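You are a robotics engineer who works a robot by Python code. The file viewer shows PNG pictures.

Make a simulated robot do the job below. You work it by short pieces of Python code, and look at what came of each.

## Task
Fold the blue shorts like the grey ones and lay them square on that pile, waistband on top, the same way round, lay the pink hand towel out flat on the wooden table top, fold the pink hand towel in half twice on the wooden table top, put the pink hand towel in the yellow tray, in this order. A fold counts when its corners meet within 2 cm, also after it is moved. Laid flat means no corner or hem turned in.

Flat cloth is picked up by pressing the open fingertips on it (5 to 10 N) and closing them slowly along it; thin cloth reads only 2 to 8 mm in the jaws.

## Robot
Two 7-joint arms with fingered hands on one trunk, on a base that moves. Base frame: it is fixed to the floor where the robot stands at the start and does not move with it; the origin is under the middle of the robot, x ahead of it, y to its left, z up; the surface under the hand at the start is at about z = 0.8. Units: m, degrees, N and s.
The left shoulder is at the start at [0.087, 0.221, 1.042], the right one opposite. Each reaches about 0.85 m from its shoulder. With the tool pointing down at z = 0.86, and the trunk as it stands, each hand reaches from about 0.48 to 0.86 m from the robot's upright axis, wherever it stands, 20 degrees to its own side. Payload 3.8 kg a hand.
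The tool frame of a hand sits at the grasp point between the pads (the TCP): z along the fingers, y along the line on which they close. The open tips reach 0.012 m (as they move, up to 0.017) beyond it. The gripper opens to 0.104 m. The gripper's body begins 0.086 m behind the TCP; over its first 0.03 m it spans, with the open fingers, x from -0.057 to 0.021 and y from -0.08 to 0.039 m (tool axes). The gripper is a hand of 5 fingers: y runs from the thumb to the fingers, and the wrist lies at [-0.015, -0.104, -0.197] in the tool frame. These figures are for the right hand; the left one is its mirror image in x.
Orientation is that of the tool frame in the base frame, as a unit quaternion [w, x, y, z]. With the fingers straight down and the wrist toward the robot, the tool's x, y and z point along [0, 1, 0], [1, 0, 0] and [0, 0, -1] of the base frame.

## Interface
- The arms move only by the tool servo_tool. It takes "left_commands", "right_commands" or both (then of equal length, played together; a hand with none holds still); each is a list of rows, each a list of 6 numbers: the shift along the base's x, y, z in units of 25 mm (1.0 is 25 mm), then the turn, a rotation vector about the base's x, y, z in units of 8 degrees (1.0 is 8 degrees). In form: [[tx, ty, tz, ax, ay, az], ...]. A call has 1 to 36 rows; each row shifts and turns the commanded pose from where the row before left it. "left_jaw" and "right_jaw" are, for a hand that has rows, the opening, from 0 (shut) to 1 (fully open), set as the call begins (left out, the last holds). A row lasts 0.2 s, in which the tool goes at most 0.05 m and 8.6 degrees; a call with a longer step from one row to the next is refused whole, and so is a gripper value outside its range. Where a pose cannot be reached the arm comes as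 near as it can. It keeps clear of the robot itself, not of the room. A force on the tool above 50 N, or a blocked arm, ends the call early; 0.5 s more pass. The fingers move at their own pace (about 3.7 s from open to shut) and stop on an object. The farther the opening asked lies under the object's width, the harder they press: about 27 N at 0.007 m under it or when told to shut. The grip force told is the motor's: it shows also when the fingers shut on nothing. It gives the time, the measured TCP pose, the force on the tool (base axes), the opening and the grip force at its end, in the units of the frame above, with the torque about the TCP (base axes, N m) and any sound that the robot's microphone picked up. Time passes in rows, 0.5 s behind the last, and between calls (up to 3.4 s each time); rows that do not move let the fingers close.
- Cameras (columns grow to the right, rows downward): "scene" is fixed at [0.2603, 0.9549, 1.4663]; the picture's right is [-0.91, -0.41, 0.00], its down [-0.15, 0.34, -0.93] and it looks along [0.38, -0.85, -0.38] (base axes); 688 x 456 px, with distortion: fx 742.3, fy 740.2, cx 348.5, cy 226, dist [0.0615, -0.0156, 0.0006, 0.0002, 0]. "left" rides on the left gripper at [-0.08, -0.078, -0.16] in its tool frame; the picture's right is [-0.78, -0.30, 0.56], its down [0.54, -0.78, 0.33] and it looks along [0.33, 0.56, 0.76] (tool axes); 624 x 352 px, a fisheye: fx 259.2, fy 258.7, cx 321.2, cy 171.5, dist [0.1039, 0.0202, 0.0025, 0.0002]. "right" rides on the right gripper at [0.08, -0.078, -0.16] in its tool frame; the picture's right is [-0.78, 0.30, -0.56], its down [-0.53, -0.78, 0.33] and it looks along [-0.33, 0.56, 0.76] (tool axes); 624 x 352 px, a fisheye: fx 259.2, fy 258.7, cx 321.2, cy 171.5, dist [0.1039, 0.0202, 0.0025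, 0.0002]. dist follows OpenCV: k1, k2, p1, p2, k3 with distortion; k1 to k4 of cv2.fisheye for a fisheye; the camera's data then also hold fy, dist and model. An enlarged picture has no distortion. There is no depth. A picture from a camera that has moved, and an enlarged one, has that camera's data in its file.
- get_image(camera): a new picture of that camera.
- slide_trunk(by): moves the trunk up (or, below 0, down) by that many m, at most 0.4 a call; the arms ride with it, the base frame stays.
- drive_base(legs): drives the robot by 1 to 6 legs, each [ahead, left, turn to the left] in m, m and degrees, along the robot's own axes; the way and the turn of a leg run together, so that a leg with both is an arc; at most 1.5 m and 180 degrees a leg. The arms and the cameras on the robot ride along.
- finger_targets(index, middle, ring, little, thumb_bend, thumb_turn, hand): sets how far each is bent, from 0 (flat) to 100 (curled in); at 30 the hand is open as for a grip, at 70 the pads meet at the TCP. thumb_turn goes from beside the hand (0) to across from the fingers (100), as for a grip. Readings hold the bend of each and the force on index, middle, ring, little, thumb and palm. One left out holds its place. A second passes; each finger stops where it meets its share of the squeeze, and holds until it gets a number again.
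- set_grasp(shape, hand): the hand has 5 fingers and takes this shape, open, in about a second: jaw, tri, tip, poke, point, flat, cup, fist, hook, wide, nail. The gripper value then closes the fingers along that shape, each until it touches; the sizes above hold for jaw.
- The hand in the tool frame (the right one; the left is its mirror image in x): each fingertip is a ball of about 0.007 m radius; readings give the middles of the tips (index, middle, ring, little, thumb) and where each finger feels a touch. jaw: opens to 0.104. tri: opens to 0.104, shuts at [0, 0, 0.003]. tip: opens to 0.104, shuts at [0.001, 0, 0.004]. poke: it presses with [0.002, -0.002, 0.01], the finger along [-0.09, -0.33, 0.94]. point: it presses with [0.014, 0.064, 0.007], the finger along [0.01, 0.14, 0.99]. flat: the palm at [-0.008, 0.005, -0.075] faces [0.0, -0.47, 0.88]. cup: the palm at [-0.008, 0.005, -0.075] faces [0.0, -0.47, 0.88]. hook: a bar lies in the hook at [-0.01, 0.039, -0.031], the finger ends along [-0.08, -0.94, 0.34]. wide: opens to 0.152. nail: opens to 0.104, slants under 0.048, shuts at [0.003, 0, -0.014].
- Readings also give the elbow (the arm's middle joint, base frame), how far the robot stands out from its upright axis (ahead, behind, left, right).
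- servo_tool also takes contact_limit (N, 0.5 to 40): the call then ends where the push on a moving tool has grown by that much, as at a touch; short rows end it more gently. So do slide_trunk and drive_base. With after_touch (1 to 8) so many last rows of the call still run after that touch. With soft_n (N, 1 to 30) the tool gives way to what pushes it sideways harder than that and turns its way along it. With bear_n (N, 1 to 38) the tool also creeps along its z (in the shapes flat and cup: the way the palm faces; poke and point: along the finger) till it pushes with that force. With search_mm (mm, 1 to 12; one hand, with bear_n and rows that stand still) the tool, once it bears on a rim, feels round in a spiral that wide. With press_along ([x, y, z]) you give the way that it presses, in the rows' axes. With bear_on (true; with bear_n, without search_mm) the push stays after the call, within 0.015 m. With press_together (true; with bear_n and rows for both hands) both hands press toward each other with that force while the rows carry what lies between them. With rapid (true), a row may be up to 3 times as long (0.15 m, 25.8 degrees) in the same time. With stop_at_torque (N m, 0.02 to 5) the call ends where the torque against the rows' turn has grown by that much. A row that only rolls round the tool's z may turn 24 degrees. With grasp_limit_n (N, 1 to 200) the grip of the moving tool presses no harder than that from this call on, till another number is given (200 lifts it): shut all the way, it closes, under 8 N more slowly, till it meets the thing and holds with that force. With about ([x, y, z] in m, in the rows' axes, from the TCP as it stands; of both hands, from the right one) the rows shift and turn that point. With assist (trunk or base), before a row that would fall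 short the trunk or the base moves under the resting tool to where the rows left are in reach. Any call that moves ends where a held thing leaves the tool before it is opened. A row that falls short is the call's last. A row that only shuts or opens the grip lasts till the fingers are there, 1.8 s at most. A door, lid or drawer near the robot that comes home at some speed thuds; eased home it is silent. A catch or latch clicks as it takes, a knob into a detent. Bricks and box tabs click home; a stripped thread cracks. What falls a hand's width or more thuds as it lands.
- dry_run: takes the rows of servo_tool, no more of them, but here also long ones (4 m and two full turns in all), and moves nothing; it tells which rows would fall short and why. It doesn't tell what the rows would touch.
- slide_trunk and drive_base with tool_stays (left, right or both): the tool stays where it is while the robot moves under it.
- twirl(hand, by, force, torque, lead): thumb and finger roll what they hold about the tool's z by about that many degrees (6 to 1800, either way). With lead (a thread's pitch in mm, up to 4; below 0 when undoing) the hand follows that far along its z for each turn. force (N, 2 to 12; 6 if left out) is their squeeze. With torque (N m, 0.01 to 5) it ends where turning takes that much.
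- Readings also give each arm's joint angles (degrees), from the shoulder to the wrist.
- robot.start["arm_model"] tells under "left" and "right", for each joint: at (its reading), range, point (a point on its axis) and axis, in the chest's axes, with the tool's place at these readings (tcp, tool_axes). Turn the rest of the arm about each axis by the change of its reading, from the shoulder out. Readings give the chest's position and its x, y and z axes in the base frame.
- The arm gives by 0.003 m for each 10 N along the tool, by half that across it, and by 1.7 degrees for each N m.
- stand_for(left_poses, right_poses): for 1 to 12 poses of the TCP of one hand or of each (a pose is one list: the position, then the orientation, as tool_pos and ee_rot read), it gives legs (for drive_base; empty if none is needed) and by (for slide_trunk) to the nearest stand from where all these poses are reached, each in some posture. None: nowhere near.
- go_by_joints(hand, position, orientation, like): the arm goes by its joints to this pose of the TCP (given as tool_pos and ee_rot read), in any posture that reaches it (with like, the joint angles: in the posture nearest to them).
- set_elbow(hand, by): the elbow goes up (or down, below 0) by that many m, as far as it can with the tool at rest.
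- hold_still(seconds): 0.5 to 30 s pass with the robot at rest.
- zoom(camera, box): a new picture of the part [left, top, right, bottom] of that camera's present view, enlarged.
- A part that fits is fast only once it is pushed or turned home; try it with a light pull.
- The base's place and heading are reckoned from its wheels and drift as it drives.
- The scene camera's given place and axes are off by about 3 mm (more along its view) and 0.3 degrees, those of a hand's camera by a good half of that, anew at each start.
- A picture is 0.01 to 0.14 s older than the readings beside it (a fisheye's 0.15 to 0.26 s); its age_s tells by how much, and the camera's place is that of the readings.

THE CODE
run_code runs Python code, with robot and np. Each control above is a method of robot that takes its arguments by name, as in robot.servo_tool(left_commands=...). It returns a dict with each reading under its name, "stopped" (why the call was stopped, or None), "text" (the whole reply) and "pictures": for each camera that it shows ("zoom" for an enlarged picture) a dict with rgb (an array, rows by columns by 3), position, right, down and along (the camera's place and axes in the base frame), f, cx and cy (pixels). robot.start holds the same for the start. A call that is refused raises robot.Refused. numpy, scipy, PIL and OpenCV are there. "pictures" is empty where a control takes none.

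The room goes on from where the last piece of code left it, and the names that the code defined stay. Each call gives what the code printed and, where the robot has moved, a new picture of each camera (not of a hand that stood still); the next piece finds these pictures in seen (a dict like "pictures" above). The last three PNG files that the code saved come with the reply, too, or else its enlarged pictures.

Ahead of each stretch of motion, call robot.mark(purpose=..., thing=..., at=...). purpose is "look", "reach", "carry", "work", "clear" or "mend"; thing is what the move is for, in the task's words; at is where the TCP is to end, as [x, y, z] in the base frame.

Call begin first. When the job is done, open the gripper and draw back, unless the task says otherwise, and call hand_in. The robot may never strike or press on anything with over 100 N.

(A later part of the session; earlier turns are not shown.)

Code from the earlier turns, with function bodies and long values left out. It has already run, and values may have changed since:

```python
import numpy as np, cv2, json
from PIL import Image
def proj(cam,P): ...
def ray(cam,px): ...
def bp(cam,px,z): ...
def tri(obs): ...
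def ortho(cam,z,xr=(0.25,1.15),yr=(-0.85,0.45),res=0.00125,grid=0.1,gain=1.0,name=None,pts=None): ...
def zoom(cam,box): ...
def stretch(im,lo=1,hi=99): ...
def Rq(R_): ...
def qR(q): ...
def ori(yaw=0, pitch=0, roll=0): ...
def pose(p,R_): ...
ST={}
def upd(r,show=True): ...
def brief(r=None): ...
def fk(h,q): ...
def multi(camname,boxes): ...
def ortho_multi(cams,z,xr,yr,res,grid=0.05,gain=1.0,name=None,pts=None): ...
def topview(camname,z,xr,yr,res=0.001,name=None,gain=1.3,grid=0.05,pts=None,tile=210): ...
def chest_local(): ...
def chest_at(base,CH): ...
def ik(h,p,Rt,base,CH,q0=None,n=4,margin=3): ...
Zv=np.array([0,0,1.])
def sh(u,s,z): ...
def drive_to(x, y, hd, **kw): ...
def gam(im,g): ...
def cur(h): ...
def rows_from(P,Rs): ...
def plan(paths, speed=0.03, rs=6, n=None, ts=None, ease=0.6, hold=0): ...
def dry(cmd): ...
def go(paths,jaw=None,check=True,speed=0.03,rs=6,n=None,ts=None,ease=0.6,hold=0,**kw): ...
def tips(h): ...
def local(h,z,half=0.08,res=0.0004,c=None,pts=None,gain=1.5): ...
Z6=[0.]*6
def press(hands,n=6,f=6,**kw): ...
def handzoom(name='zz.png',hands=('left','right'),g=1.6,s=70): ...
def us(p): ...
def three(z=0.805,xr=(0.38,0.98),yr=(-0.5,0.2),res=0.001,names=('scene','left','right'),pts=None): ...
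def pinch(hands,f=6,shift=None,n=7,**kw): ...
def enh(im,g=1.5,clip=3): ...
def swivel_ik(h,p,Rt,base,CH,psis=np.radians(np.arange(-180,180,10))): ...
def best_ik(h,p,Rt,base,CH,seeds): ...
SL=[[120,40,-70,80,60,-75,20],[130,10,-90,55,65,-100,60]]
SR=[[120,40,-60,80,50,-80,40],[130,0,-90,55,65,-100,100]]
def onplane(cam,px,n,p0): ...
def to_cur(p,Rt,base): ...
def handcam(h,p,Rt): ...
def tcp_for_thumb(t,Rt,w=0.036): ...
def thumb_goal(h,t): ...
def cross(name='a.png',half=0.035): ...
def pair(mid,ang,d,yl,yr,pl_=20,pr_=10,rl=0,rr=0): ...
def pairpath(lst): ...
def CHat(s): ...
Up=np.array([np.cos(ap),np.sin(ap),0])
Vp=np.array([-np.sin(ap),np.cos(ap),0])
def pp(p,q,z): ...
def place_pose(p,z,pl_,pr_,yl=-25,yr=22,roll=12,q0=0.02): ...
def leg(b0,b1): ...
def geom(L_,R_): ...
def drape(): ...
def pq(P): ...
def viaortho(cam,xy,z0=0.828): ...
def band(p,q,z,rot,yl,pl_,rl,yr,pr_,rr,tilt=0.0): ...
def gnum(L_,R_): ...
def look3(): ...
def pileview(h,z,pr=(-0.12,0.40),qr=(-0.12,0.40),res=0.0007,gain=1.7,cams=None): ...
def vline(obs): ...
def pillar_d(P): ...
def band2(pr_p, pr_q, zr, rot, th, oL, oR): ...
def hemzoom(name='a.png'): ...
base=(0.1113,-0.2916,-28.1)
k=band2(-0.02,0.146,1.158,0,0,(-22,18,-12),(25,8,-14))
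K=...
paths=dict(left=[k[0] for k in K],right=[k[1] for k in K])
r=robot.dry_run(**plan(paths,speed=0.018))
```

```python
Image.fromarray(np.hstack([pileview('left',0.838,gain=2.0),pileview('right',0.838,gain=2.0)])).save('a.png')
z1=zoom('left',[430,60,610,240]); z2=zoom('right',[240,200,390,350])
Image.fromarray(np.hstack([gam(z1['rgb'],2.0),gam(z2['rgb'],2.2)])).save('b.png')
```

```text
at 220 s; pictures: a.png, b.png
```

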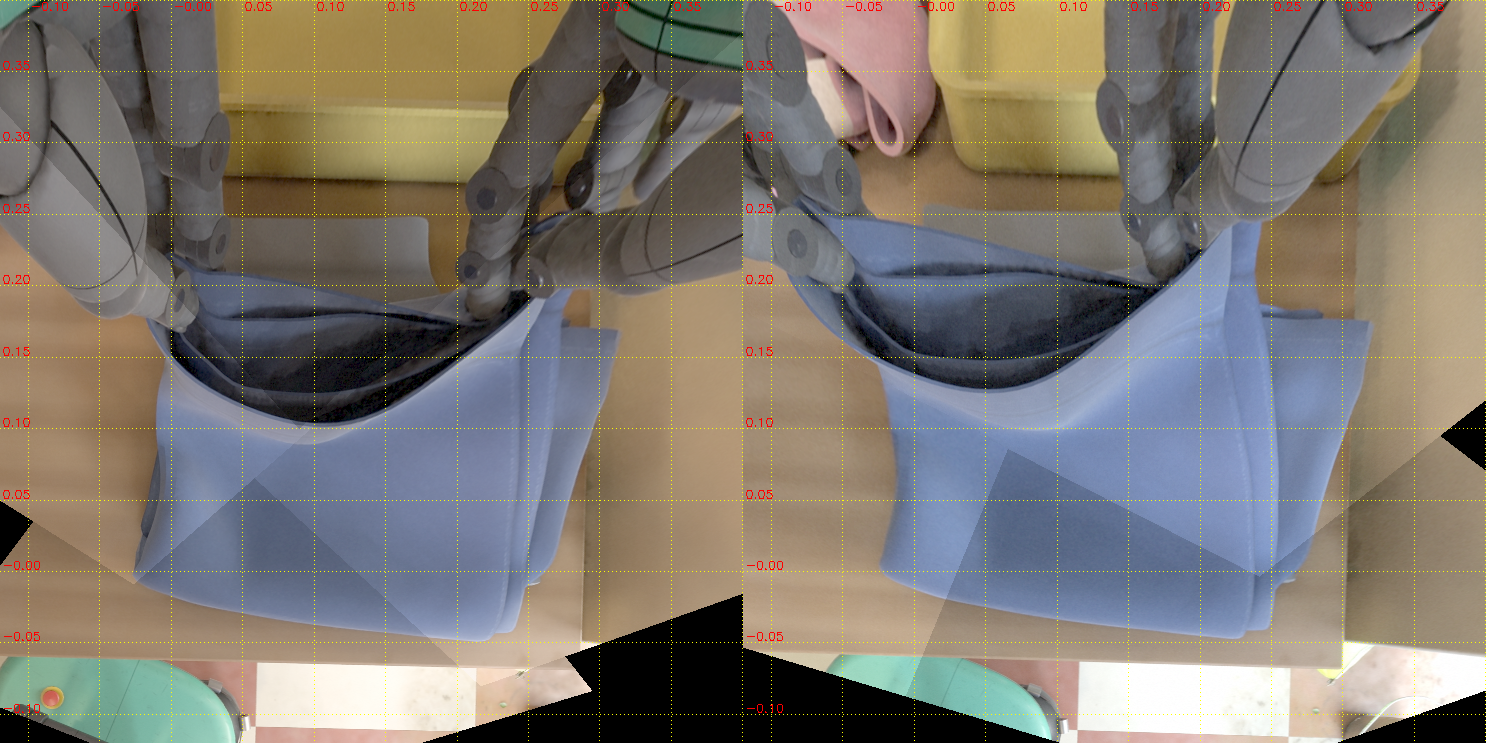

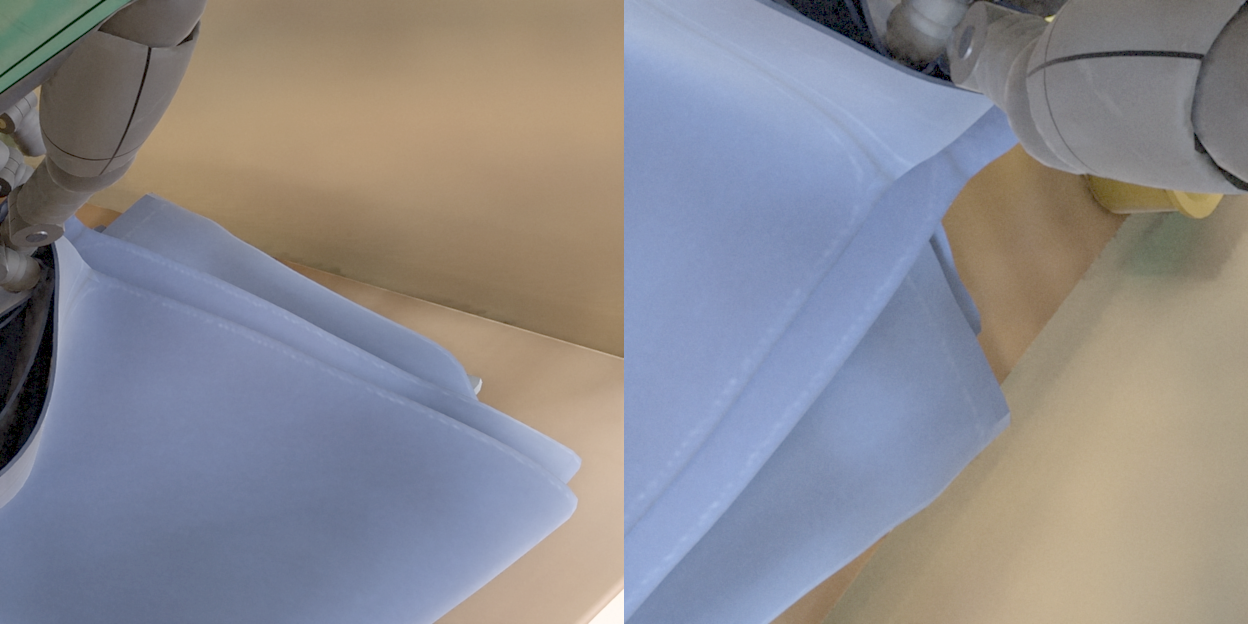

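```python
k=band2(0.07,0.15,0.995,0,0,(-26,10,-10),(25,3,-8))
pL=k[0][0]
wp=[(pL+Zv*0.045+Vp*0.005,ori(-30,10,-12)),(pp(0.10,-0.05,1.03),ori(-60,10,-16)),(pp(0.155,0.02,0.95),ori(-92,12,-12))]
for w in wp: print(geom(w,k[1]))
c1=plan(dict(left=[k[0]],right=[k[1]]),speed=0.015)
c2=plan(dict(left=[k[0]]+wp),speed=0.02)
print(robot.dry_run(**c1)['text'][:100]); print(robot.dry_run(**c2)['text'][:400])
```

```text
wristR [ 0.389 -0.721  1.186] pillar 0.131 camdist 0.114 camR-wristL 0.214 camL-wristR 0.189
wristR [ 0.389 -0.721  1.186] pillar 0.131 camdist 0.240 camR-wristL 0.338 camL-wristR 0.319
wristR [ 0.389 -0.721  1.186] pillar 0.131 camdist 0.254 camR-wristL 0.346 camL-wristR 0.329
every row is in reach
left fingertips at the last pose, as now bent (base frame): [[0.513, -0.563, 0
every row is in reach
left fingertips at the last pose, as now bent (base frame): [[0.586, -0.571, 0.948], [0.605, -0.567, 0.943], [0.621, -0.565, 0.944], [0.639, -0.567, 0.953], [0.594, -0.559, 0.946]]
at 220 s; pictures: scene
```

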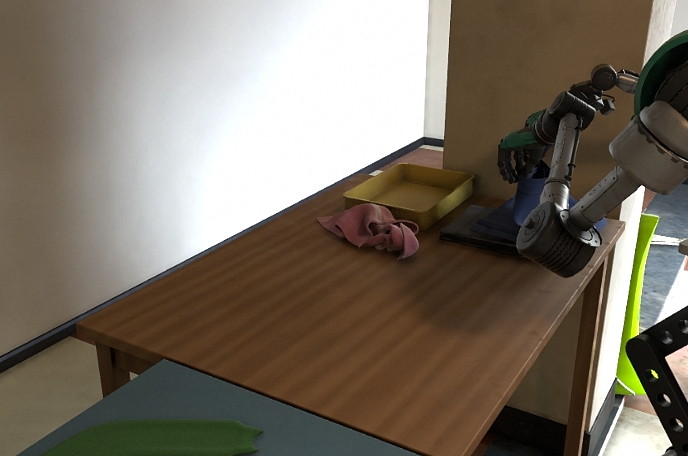

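```python
robot.mark(purpose='mend',thing='blue shorts',at=[float(v) for v in wp[-1][0]])
go(dict(left=[k[0]],right=[k[1]]),speed=0.015)
upd(robot.servo_tool(left_commands=[Z6]*3,left_jaw=0.2),False)
go(dict(left=wp[:2]),speed=0.02,jaw=dict(left=0.3))
zs,ps=look3()
```

```text
extra {"left joints allow a turn about the tool's z of": [230.0, -50.0], "right joints allow a turn about the tool's z of": [140.0, -160.0], 'stops so far': 2}
left [ 0.5107 -0.5516  0.9947] F [0.4, -0.5, -0.2] w 0.0 g 26.8 q [37.0, 13.3, -51.3, 113.1, 2.0, -89.9, 60.0] ff [0.1, 0.1, 0.0, 0.0, 0.0, 0.0]
right [ 0.498  -0.6838  0.9951] F [-0.1, -0.2, 0.0] w 0.0 g 26.7 q [45.1, 47.3, -40.0, 103.4, 66.1, -65.9, -17.7] ff [0.0, 0.0, 0.0, 0.0, 0.0, 0.0]
base [0.1113, -0.2916, -28.1] t 221.2
left err [-0.0002  0.0004 -0.0003] elbow [0.4119, -0.154, 1.0221]
right err [0.0005 0.0005 0.0001] elbow [0.071, -0.7521, 1.109]
extra {"left joints allow a turn about the tool's z of": [190.0, -70.0], 'stops so far': 2}
left [ 0.5476 -0.4885  1.0297] F [0.2, -0.3, 0.3] w 0.0315 g 0.1 q [35.0, 31.6, -31.6, 114.7, 51.6, -70.9, 18.6] ff [0.0, 0.0, 0.0, 0.0, 0.1, 0.0]
right [ 0.4979 -0.6838  0.9948] F [-0.4, 0.1, -0.7] w 0.0 g 26.6 q [45.0, 47.4, -39.9, 103.5, 66.2, -65.8, -17.6] ff [0.1, 0.0, 0.0, 0.0, 0.0, 0.0]
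base [0.1113, -0.2916, -28.1] t 225.0
left err [ 0.0001 -0.0001 -0.0003] elbow [0.4399, -0.0611, 1.0468]
at 225 s; pictures: scene, right, left, b.png, c.png
```

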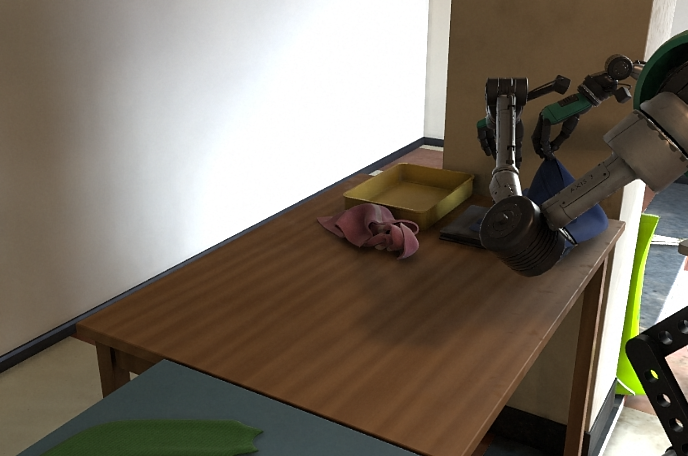

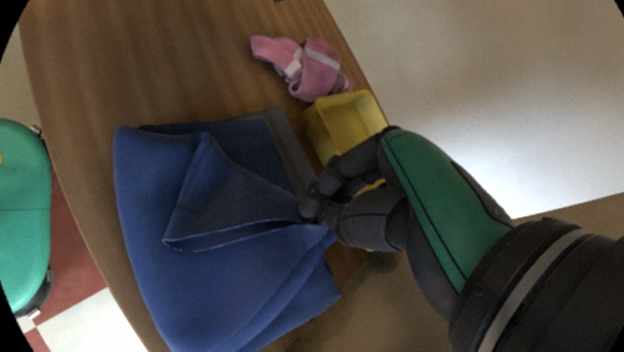

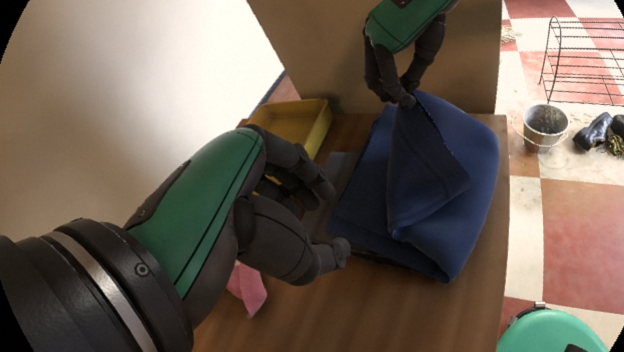

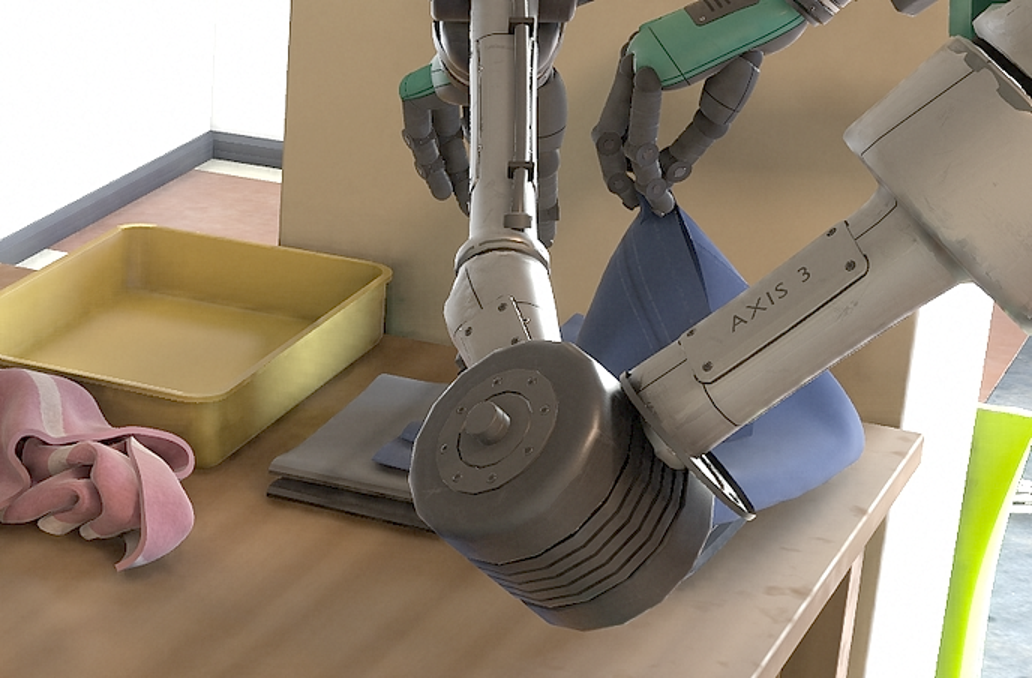

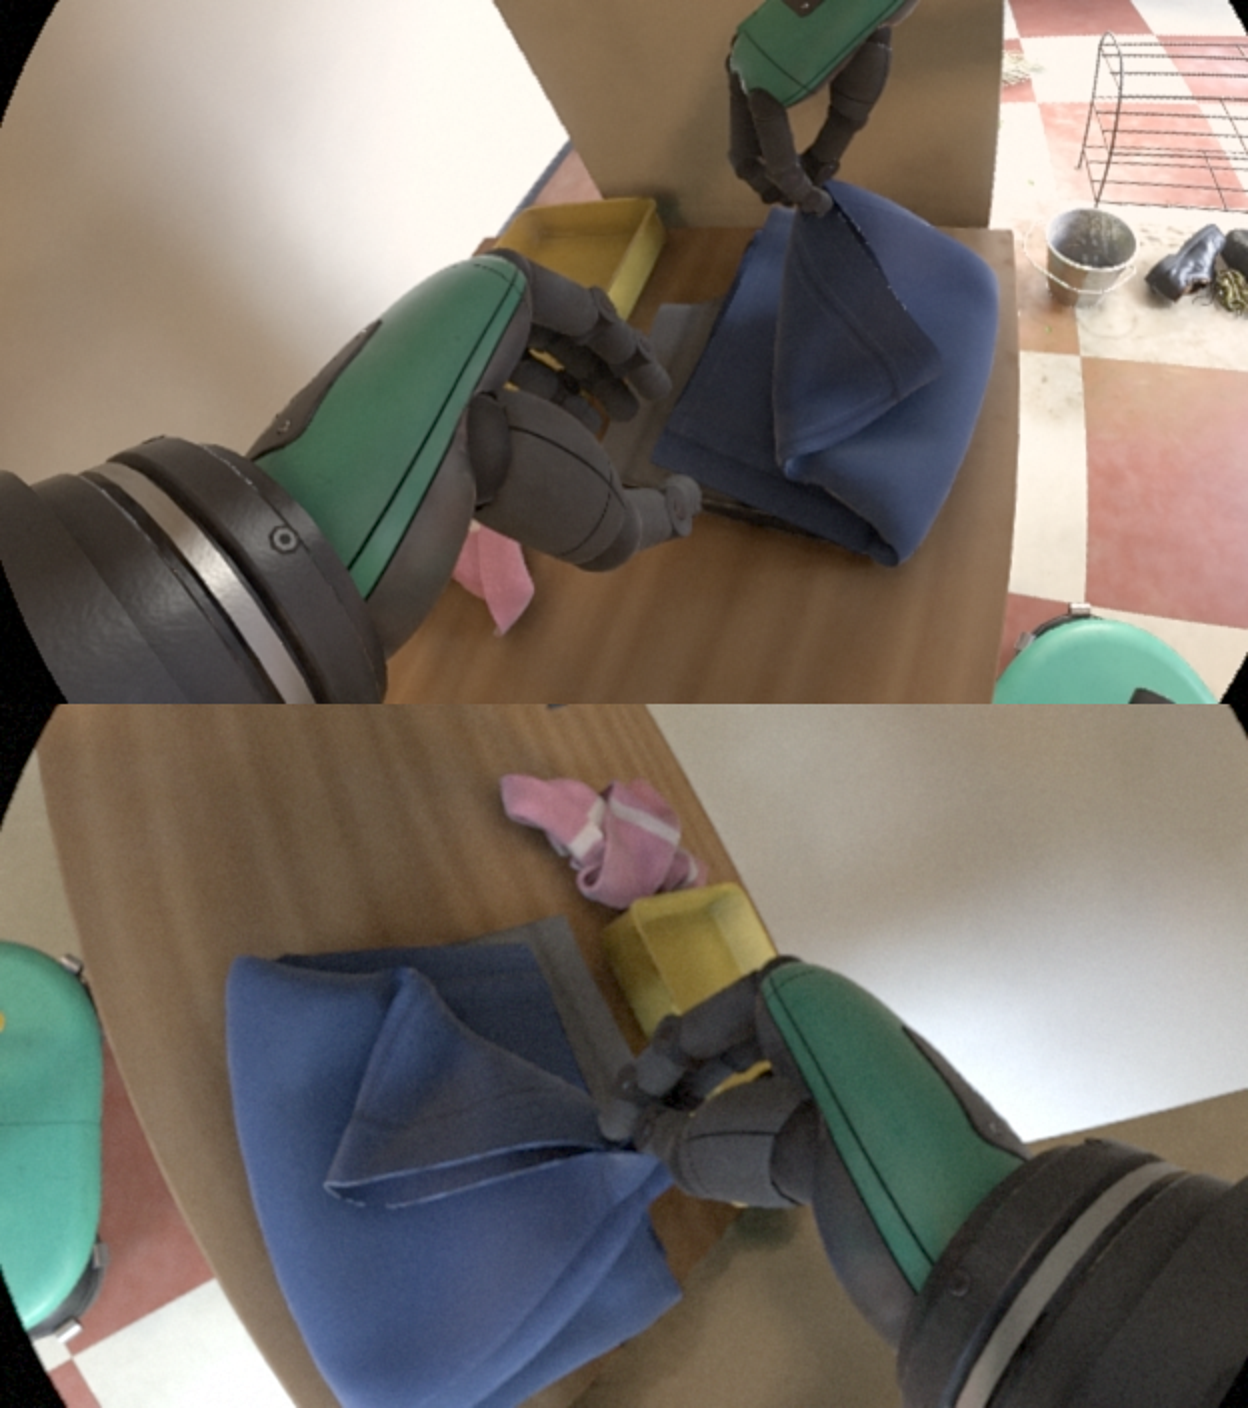

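```python
Image.fromarray(np.hstack([pileview(h,0.836,(-0.07,0.30),(-0.07,0.35),0.0005,gain=2.3) for h in('left','right')])).save('a.png')
z1=zoom('left',[315,180,465,300]); z2=zoom('right',[190,95,310,195])
Image.fromarray(gam(z1['rgb'],2.4)).resize((1248,int(1248*z1['rgb'].shape[0]/z1['rgb'].shape[1]))).save('b.png')
```

```text
at 225 s; pictures: a.png, b.png
```

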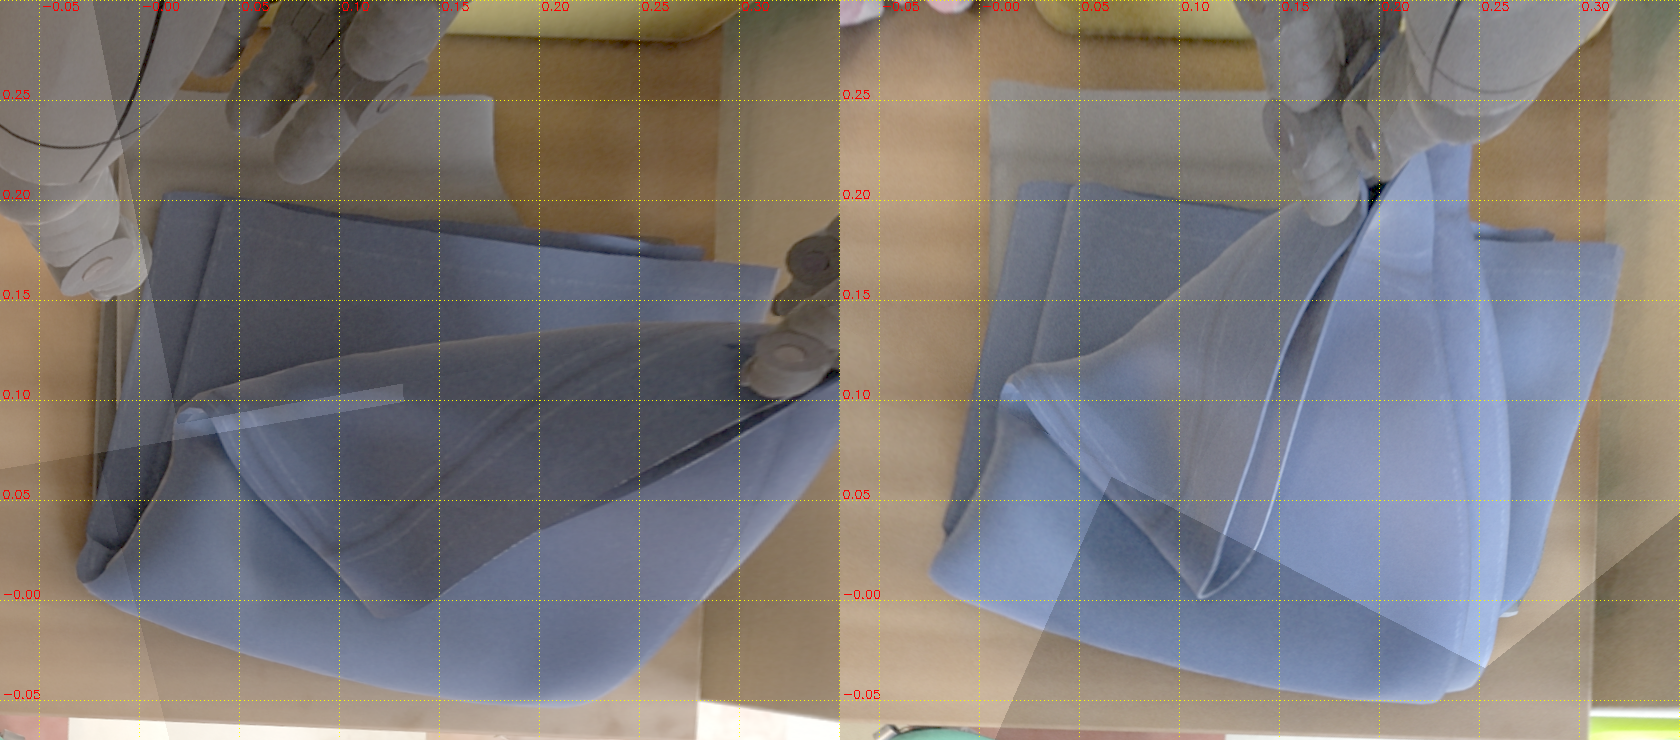

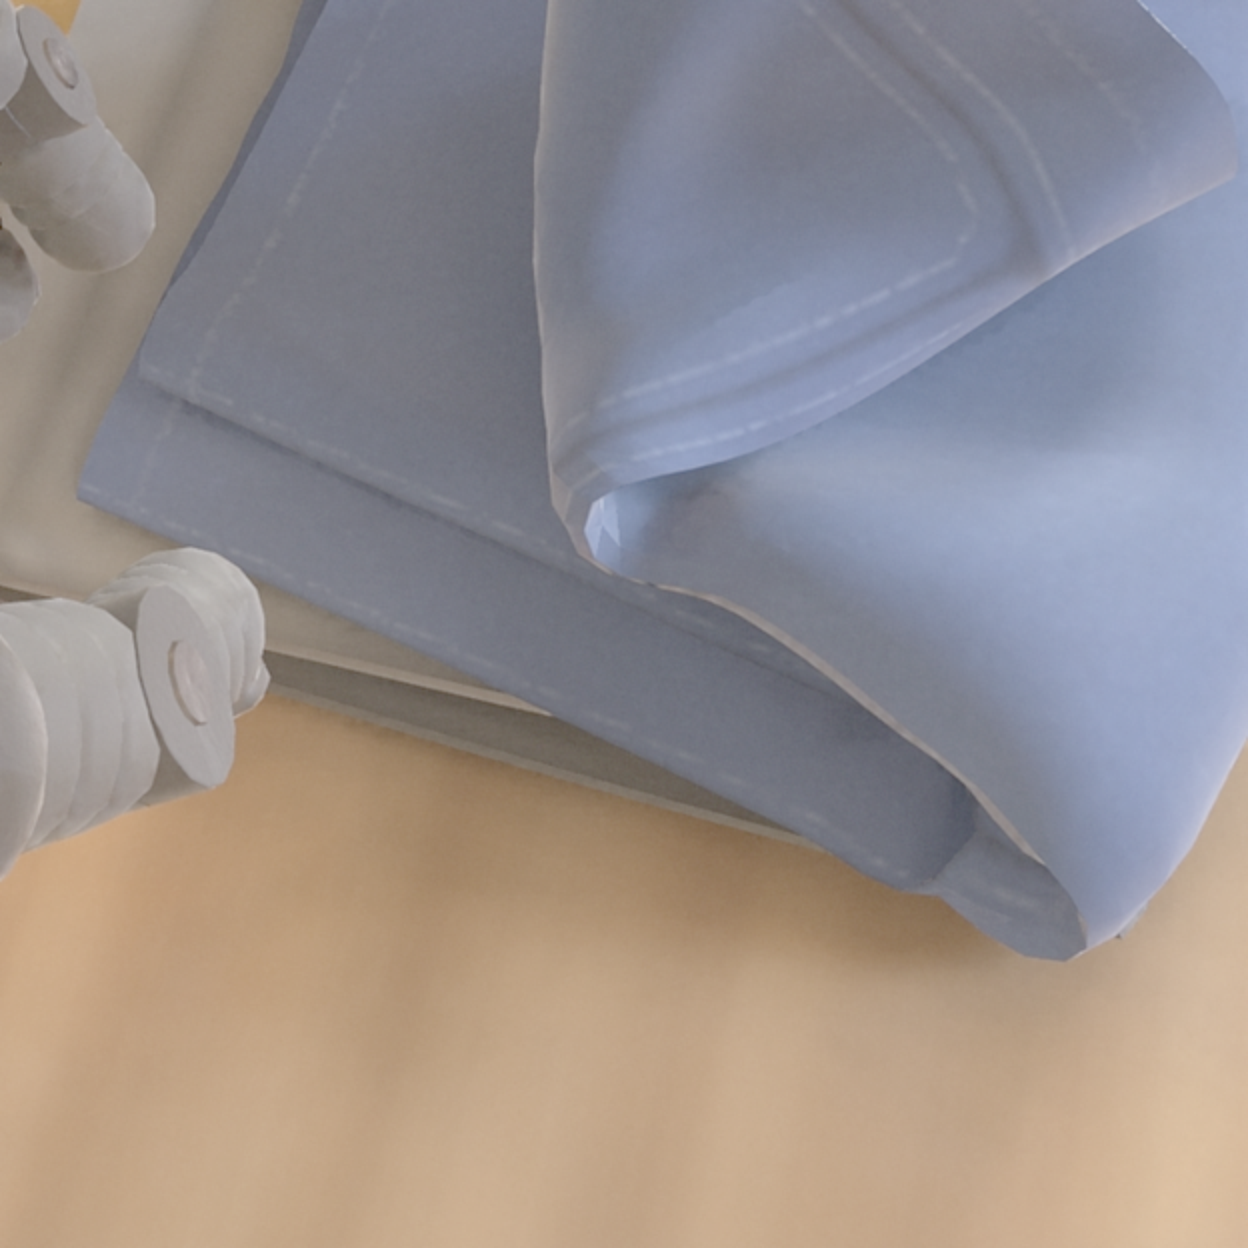

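```python
tR=(pp(0.005,0.165,1.07),ori(20,8,-6))
tL=(pp(0.135,-0.01,0.96),ori(-92,8,-8))
paths=dict(left=[(pp(0.13,-0.04,1.01),ori(-80,9,-12)),tL],right=[(pp(0.03,0.158,1.045),ori(22,6,-7)),tR])
r=robot.dry_run(**plan(paths,speed=0.02)); print(r['text'][:200])
if 'every row is in reach' in r['text']:
    robot.mark(purpose='mend',thing='blue shorts',at=[float(v) for v in tL[0]])
    go(paths,speed=0.02,jaw=dict(left=0.45),hold=1)
    Image.fromarray(np.hstack([pileview(h,0.836,(-0.12,0.25),(-0.07,0.35),0.0005,gain=2.3) for h in('left','right')])).save('a.png')
    print(ST['left_fingertips'])
```

```text
every row is in reach
left fingertips at the last pose, as now bent (base frame): [[0.571, -0.554, 0.96], [0.588, -0.555, 0.958], [0.605, -0.557, 0.958], [0.621, -0.558, 0.97], [0.579, -0.51, 0.954]]

extra {"left joints allow a turn about the tool's z of": [70.0, -120.0], "right joints allow a turn about the tool's z of": [160.0, -170.0], 'stops so far': 2}
left [ 0.5777 -0.5321  0.9596] F [-0.2, 0.2, 0.1] w 0.0459 g 0.0 q [46.2, 21.8, -39.3, 83.6, 70.5, -70.3, -28.1] ff [0.0, 0.0, 0.0, 0.1, 0.1, 0.0]
right [ 0.431  -0.6931  1.0702] F [-0.2, 0.1, -0.9] w 0.0 g 26.6 q [38.0, 63.6, -27.3, 119.7, 75.9, -64.3, -8.6] ff [0.0, 0.1, 0.0, 0.1, 0.0, 0.0]
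base [0.1113, -0.2916, -28.1] t 227.0
left err [-0.0006 -0.0004 -0.0004] elbow [0.4599, -0.127, 1.0641]
right err [-0.0003 -0.0004  0.0002] elbow [-0.0041, -0.774, 1.1502]
[[-0.0057, 0.03, 0.0033], [0.0101, 0.0294, 0.0043], [0.0278, 0.0304, 0.0012], [0.042, 0.033, -0.0115], [0.0003, -0.0311, 0.0024]]
at 227 s; pictures: scene, right, left, a.png
```

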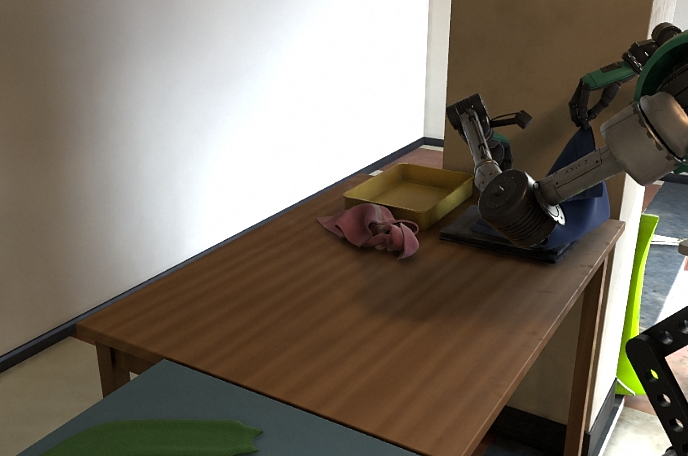

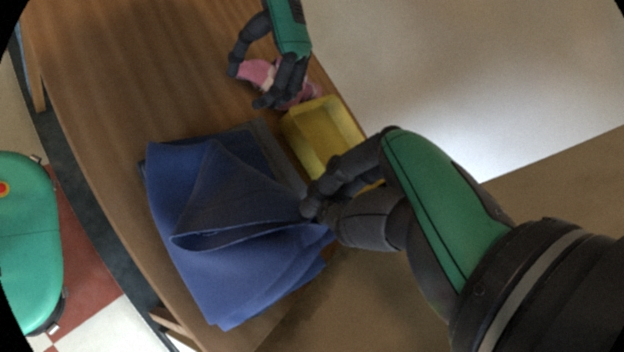

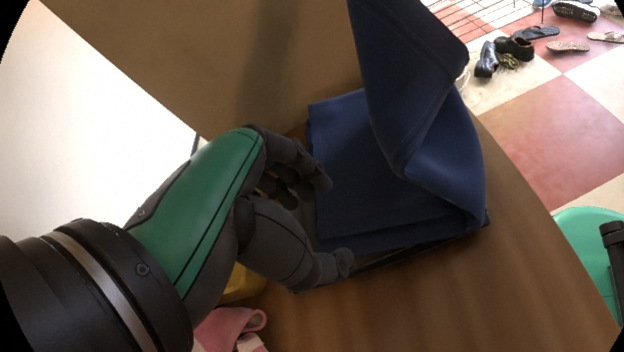

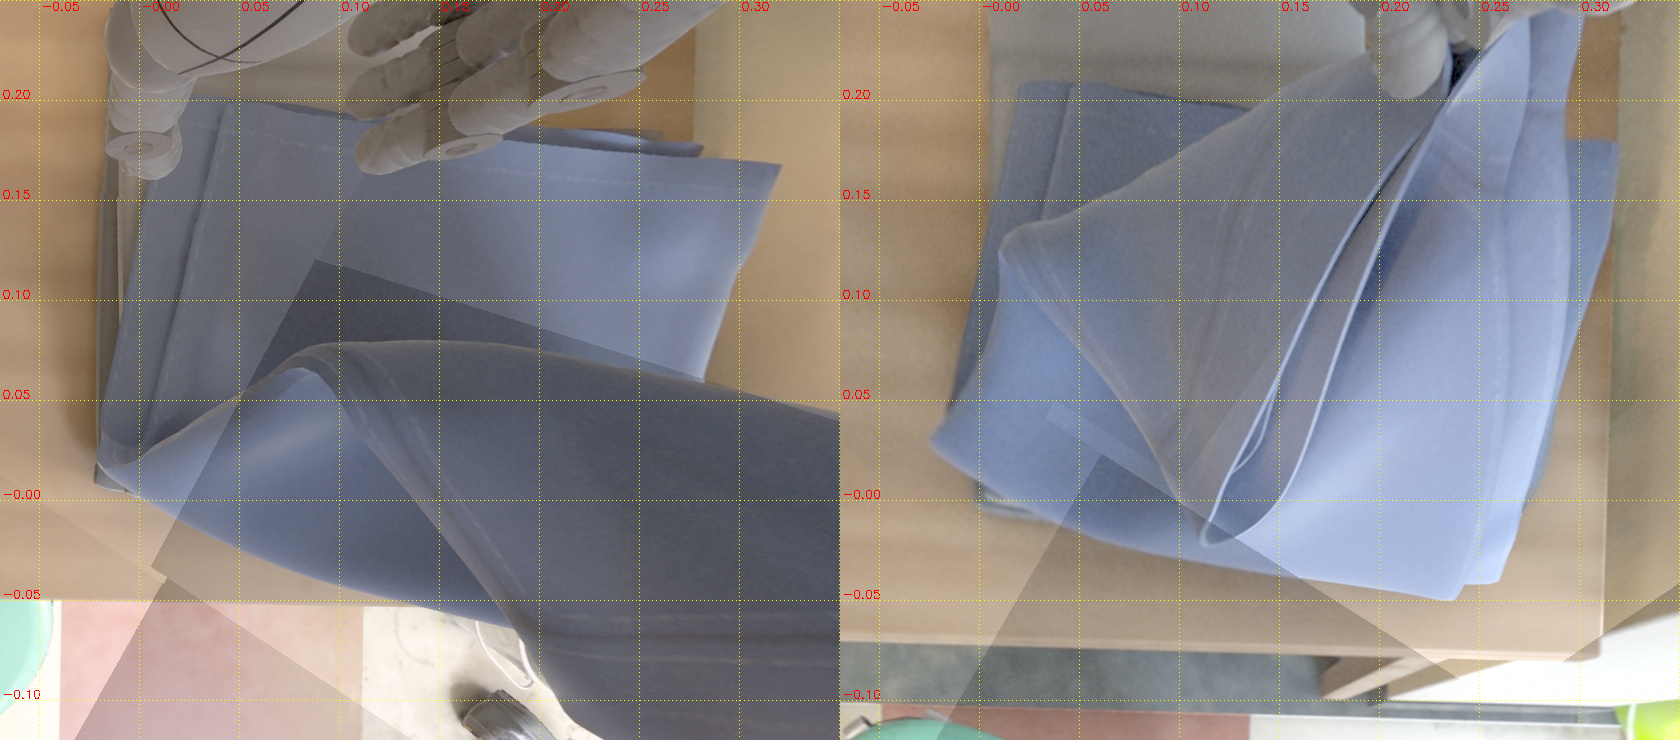

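```python
RL=ori(-96,-8,-3)
mid=np.array([0.0101,0.0294,0.0043])
tgt=pp(0.088,0.047,0.852)-RL@mid
tR=(pp(-0.03,0.165,1.062),ori(20,8,-6))
paths=dict(left=[(tgt+Zv*0.04+Up*0.03,RL),(tgt,RL)],right=[(pp(-0.025,0.165,1.064),tR[1]),tR])
r=robot.dry_run(**plan(paths,speed=0.015)); print(r['text'][:500])
if 'every row is in reach' in r['text']:
    go(paths,speed=0.015,hold=2)
    img,_=local('left',0.836,0.0004); Image.fromarray(img).save('a.png') if isinstance(img,np.ndarray) else None
    print([ (pq(t).tolist(),round(t[2],4)) for t in tips('left')])
```

```text
every row is in reach
left fingertips at the last pose, as now bent (base frame): [[0.51, -0.583, 0.853], [0.527, -0.585, 0.852], [0.544, -0.588, 0.855], [0.558, -0.593, 0.866], [0.523, -0.524, 0.862]]
right fingertips at the last pose, as now bent (base frame): [[0.397, -0.68, 1.059], [0.416, -0.695, 1.058], [0.408, -0.715, 1.065], [0.413, -0.728, 1.078], [0.405, -0.69, 1.064]]
extra {'left_mean force': [-0.12, -0.18, 0.01], 'right_mean force': [-0.05, 0.24, -0.95], "left joints allow a turn about the tool's z of": [50.0, -120.0], "right joints allow a turn about the tool's z of": [90.0, -180.0], 'stops so far': 2}
left [ 0.519  -0.554   0.8609] F [0.0, 0.0, 0.4] w 0.0459 g 0.0 q [46.5, 13.9, -53.9, 78.1, 54.6, -70.3, -22.1] ff [0.1, 0.0, 0.1, 0.1, 0.0, 0.0]
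right [ 0.3965 -0.6893  1.0618] F [0.0, 0.3, -0.9] w 0.0 g 26.8 q [29.0, 73.6, -22.3, 125.7, 80.7, -57.3, -8.3] ff [0.0, 0.0, 0.1, 0.1, 0.0, 0.1]
base [0.1113, -0.2916, -28.1] t 229.7
left err [0.     0.0003 0.    ] elbow [0.443, -0.1681, 1.0529]
right err [ 0.     -0.0002 -0.0002] elbow [-0.047, -0.7749, 1.1791]
[([0.072, 0.047], np.float64(0.8539)), ([0.088, 0.047], np.float64(0.8523)), ([0.106, 0.048], np.float64(0.8545)), ([0.121, 0.052], np.float64(0.8662)), ([0.079, -0.013], np.float64(0.8627))]
at 230 s; pictures: scene, right, left
```

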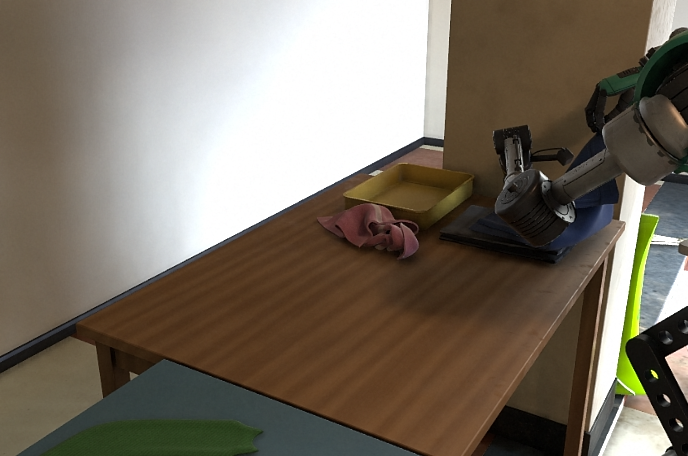

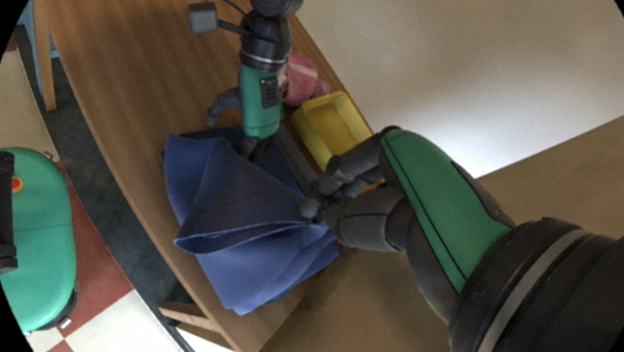

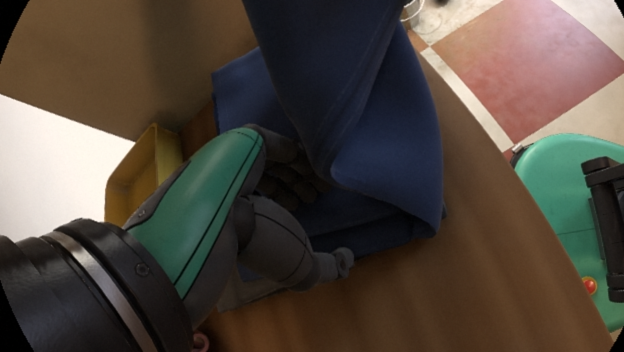

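```python
def legview(): return pileview('left',0.836,(-0.04,0.23),(-0.06,0.35),0.0005,gain=2.8)
before=legview()
r=press(['left'],n=5,f=2); print(pq(cur('left')[0]),cur('left')[0][2])
d=Vp*0.003/0.025
r=upd(robot.servo_tool(left_commands=[list(map(float,d))+[0,0,0]]*5+[Z6],bear_n=2))
print([ (pq(t).tolist(),round(t[2],4)) for t in tips('left')])
after=legview(); Image.fromarray(np.hstack([before,after])).save('a.png')
```

```text
extra {'left_mean force': [0.05, -0.02, 0.24], 'right_mean force': [-0.03, 0.22, -0.97], "left joints allow a turn about the tool's z of": [50.0, -120.0], 'stops so far': 2}
left [ 0.5195 -0.5532  0.8574] F [-0.4, 0.3, 0.2] w 0.0459 g 0.0 q [46.3, 13.9, -53.9, 77.8, 54.6, -69.9, -22.4] ff [0.0, 0.1, 0.0, 0.0, 0.0, 0.0]
right [ 0.3966 -0.6893  1.0618] F [0.1, 0.2, -0.9] w 0.0 g 26.9 q [29.0, 73.5, -22.3, 125.7, 80.7, -57.3, -8.3] ff [0.0, 0.1, 0.0, 0.0, 0.0, 0.0]
base [0.1113, -0.2916, -28.1] t 231.0
[0.079 0.017] 0.8574
extra {"left joints allow a turn about the tool's z of": [60.0, -130.0], 'stops so far': 2}
left [ 0.5207 -0.5379  0.8529] F [-0.2, 0.1, 0.5] w 0.0459 g 0.0 q [44.7, 16.4, -53.4, 80.5, 55.0, -69.9, -22.7] ff [0.0, 0.1, 0.0, 0.1, 0.0, 0.0]
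right [ 0.3966 -0.6892  1.0618] F [0.0, 0.1, -1.1] w 0.0 g 27.1 q [29.0, 73.5, -22.3, 125.7, 80.7, -57.3, -8.3] ff [0.1, 0.0, 0.0, 0.1, 0.0, 0.0]
base [0.1113, -0.2916, -28.1] t 232.4
[([0.072, 0.031], np.float64(0.8459)), ([0.088, 0.031], np.float64(0.8443)), ([0.106, 0.032], np.float64(0.8465)), ([0.121, 0.036], np.float64(0.8581)), ([0.079, -0.029], np.float64(0.8547))]
at 232 s; pictures: scene, left, a.png
```

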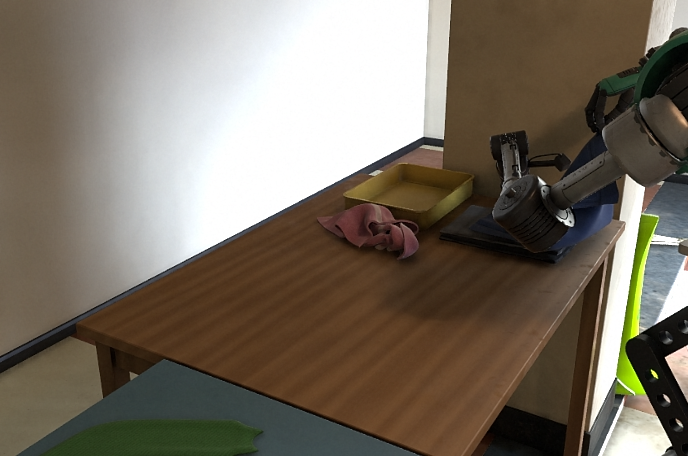

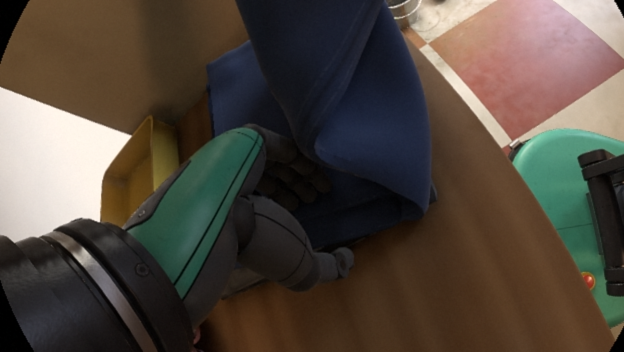

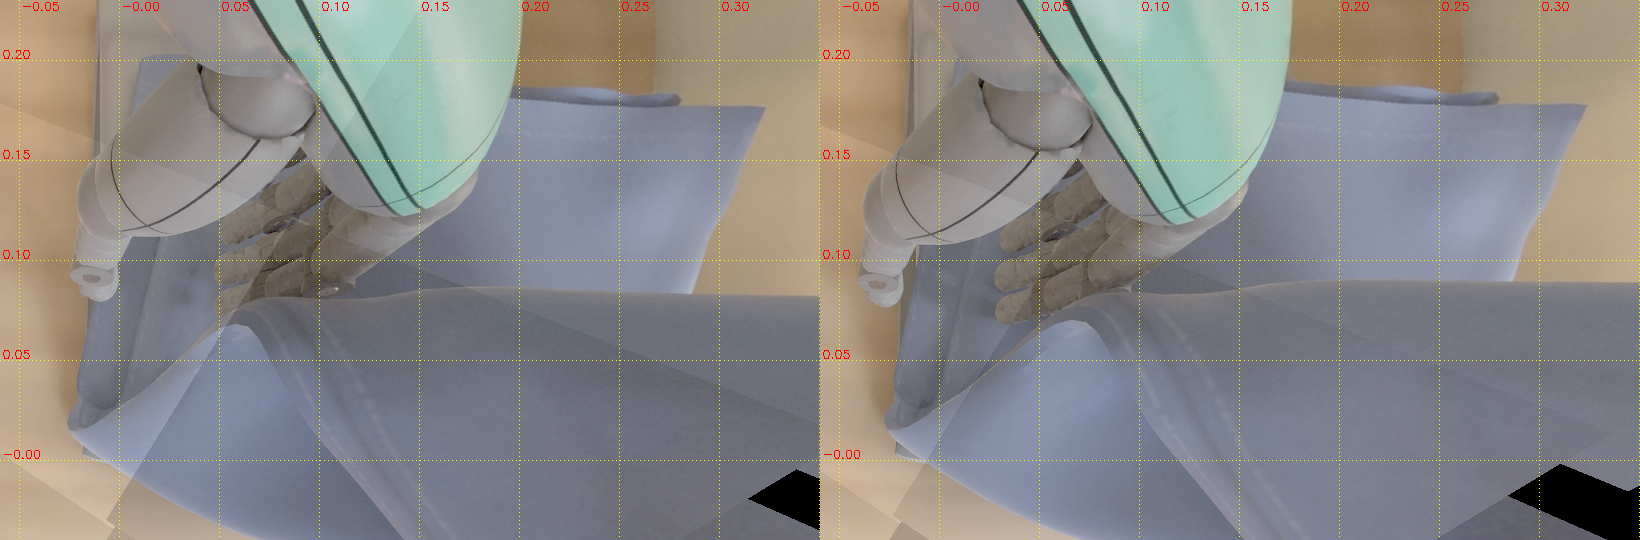

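```python
d=(-Vp*0.004-Zv*0.001)/0.025
rows=[list(map(float,d))+[0,0,0]]*3+[[0,0,-0.06,0,0,0]]*10
r=upd(robot.servo_tool(left_commands=rows,contact_limit=1.8)); print(r['stopped'])
r=upd(robot.hold_still(seconds=0.5))
print([ (pq(t).tolist(),round(t[2],4)) for t in tips('left')])
```

```text
STOPPED: stopped in row 7 (left hand): the force on the tool changed by as much as was asked; the commanded pose now lies on the row's line, as far along as the tool got
extra {"left joints allow a turn about the tool's z of": [50.0, -120.0], 'stops so far': 2, 'stopped in row 7 (left hand)': "the force on the tool changed by as much as was asked; the commanded pose now lies on the row's line, as far along as the tool got"}
left [ 0.5195 -0.5509  0.8483] F [-0.1, 0.8, 1.9] w 0.0474 g 0.0 q [45.4, 14.1, -54.0, 77.4, 54.4, -68.9, -23.1] ff [0.1, 0.1, 0.0, 0.0, 0.0, 0.1]
right [ 0.3969 -0.6893  1.0621] F [-0.2, 0.1, -1.0] w 0.0 g 27.1 q [28.5, 73.9, -22.0, 125.8, 81.0, -56.5, -8.5] ff [0.0, 0.1, 0.0, 0.1, 0.1, 0.0]
base [0.1113, -0.2916, -28.1] t 234.3
stopped in row 7 (left hand): the force on the tool changed by as much as was asked; the commanded pose now lies on the row's line, as far along as the tool got
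extra {'left_mean force': [-0.24, 0.95, 2.44], 'right_mean force': [-0.14, 0.1, -0.99], 'stops so far': 2}
left [ 0.5195 -0.5507  0.8488] F [-0.5, 1.1, 2.3] w 0.0459 g 0.1 q [45.4, 14.1, -54.0, 77.4, 54.4, -69.0, -23.1] ff [0.0, 0.0, 0.1, 0.1, 0.0, 0.0]
right [ 0.3968 -0.6892  1.0622] F [-0.1, 0.1, -1.0] w 0.0 g 27.4 q [28.5, 73.9, -22.0, 125.8, 81.0, -56.5, -8.5] ff [0.0, 0.1, 0.1, 0.0, 0.0, 0.0]
base [0.1113, -0.2916, -28.1] t 234.8
[([0.072, 0.044], np.float64(0.84)), ([0.091, 0.045], np.float64(0.8401)), ([0.106, 0.045], np.float64(0.8425)), ([0.121, 0.049], np.float64(0.8541)), ([0.079, -0.016], np.float64(0.8505))]
at 235 s; pictures: scene, left
```

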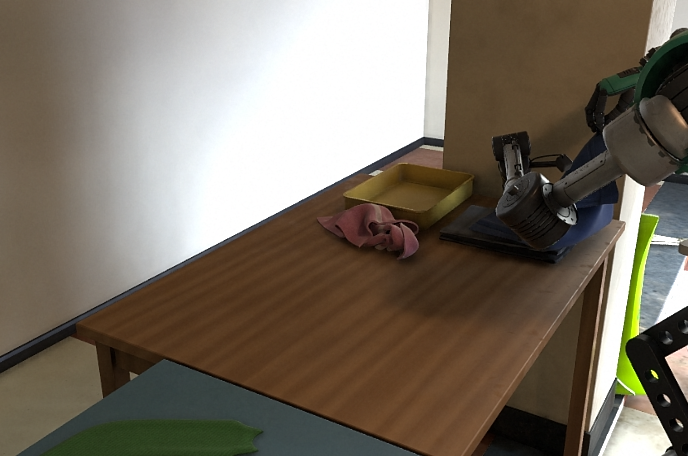

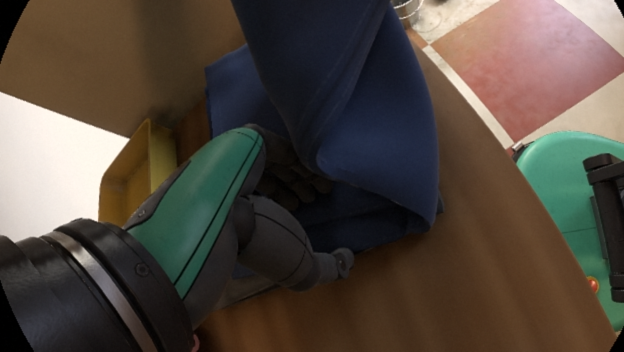

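```python
before=legview()
d=Vp*0.003/0.025
r=upd(robot.servo_tool(left_commands=[list(map(float,d))+[0,0,0]]*5+[Z6]*2,bear_n=2))
print([ (pq(t).tolist(),round(t[2],4)) for t in tips('left')])
after=legview(); Image.fromarray(np.hstack([before,after])).save('a.png')
z1=zoom('left',[280,150,450,280]); Image.fromarray(gam(z1['rgb'],3.0)).resize((1000,1000)).save('b.png')
```

```text
extra {'left_mean force': [-0.1, -0.68, 1.08], 'right_mean force': [-0.15, 0.09, -1.01], "left joints allow a turn about the tool's z of": [60.0, -130.0], 'stops so far': 2}
left [ 0.5212 -0.5363  0.8491] F [-0.4, -0.7, 1.6] w 0.0462 g 0.1 q [44.2, 16.6, -53.4, 80.4, 55.0, -69.4, -23.2] ff [0.1, 0.1, 0.0, 0.0, 0.0, 0.1]
right [ 0.3968 -0.6894  1.0621] F [-0.1, 0.2, -1.0] w 0.0 g 26.7 q [28.5, 73.9, -22.0, 125.8, 81.0, -56.5, -8.5] ff [0.0, 0.1, 0.1, 0.1, 0.0, 0.1]
base [0.1113, -0.2916, -28.1] t 236.8
[([0.073, 0.03], np.float64(0.8399)), ([0.089, 0.029], np.float64(0.8407)), ([0.106, 0.03], np.float64(0.8427)), ([0.121, 0.035], np.float64(0.8543)), ([0.079, -0.031], np.float64(0.8508))]
at 237 s; pictures: scene, left, a.png, b.png
```

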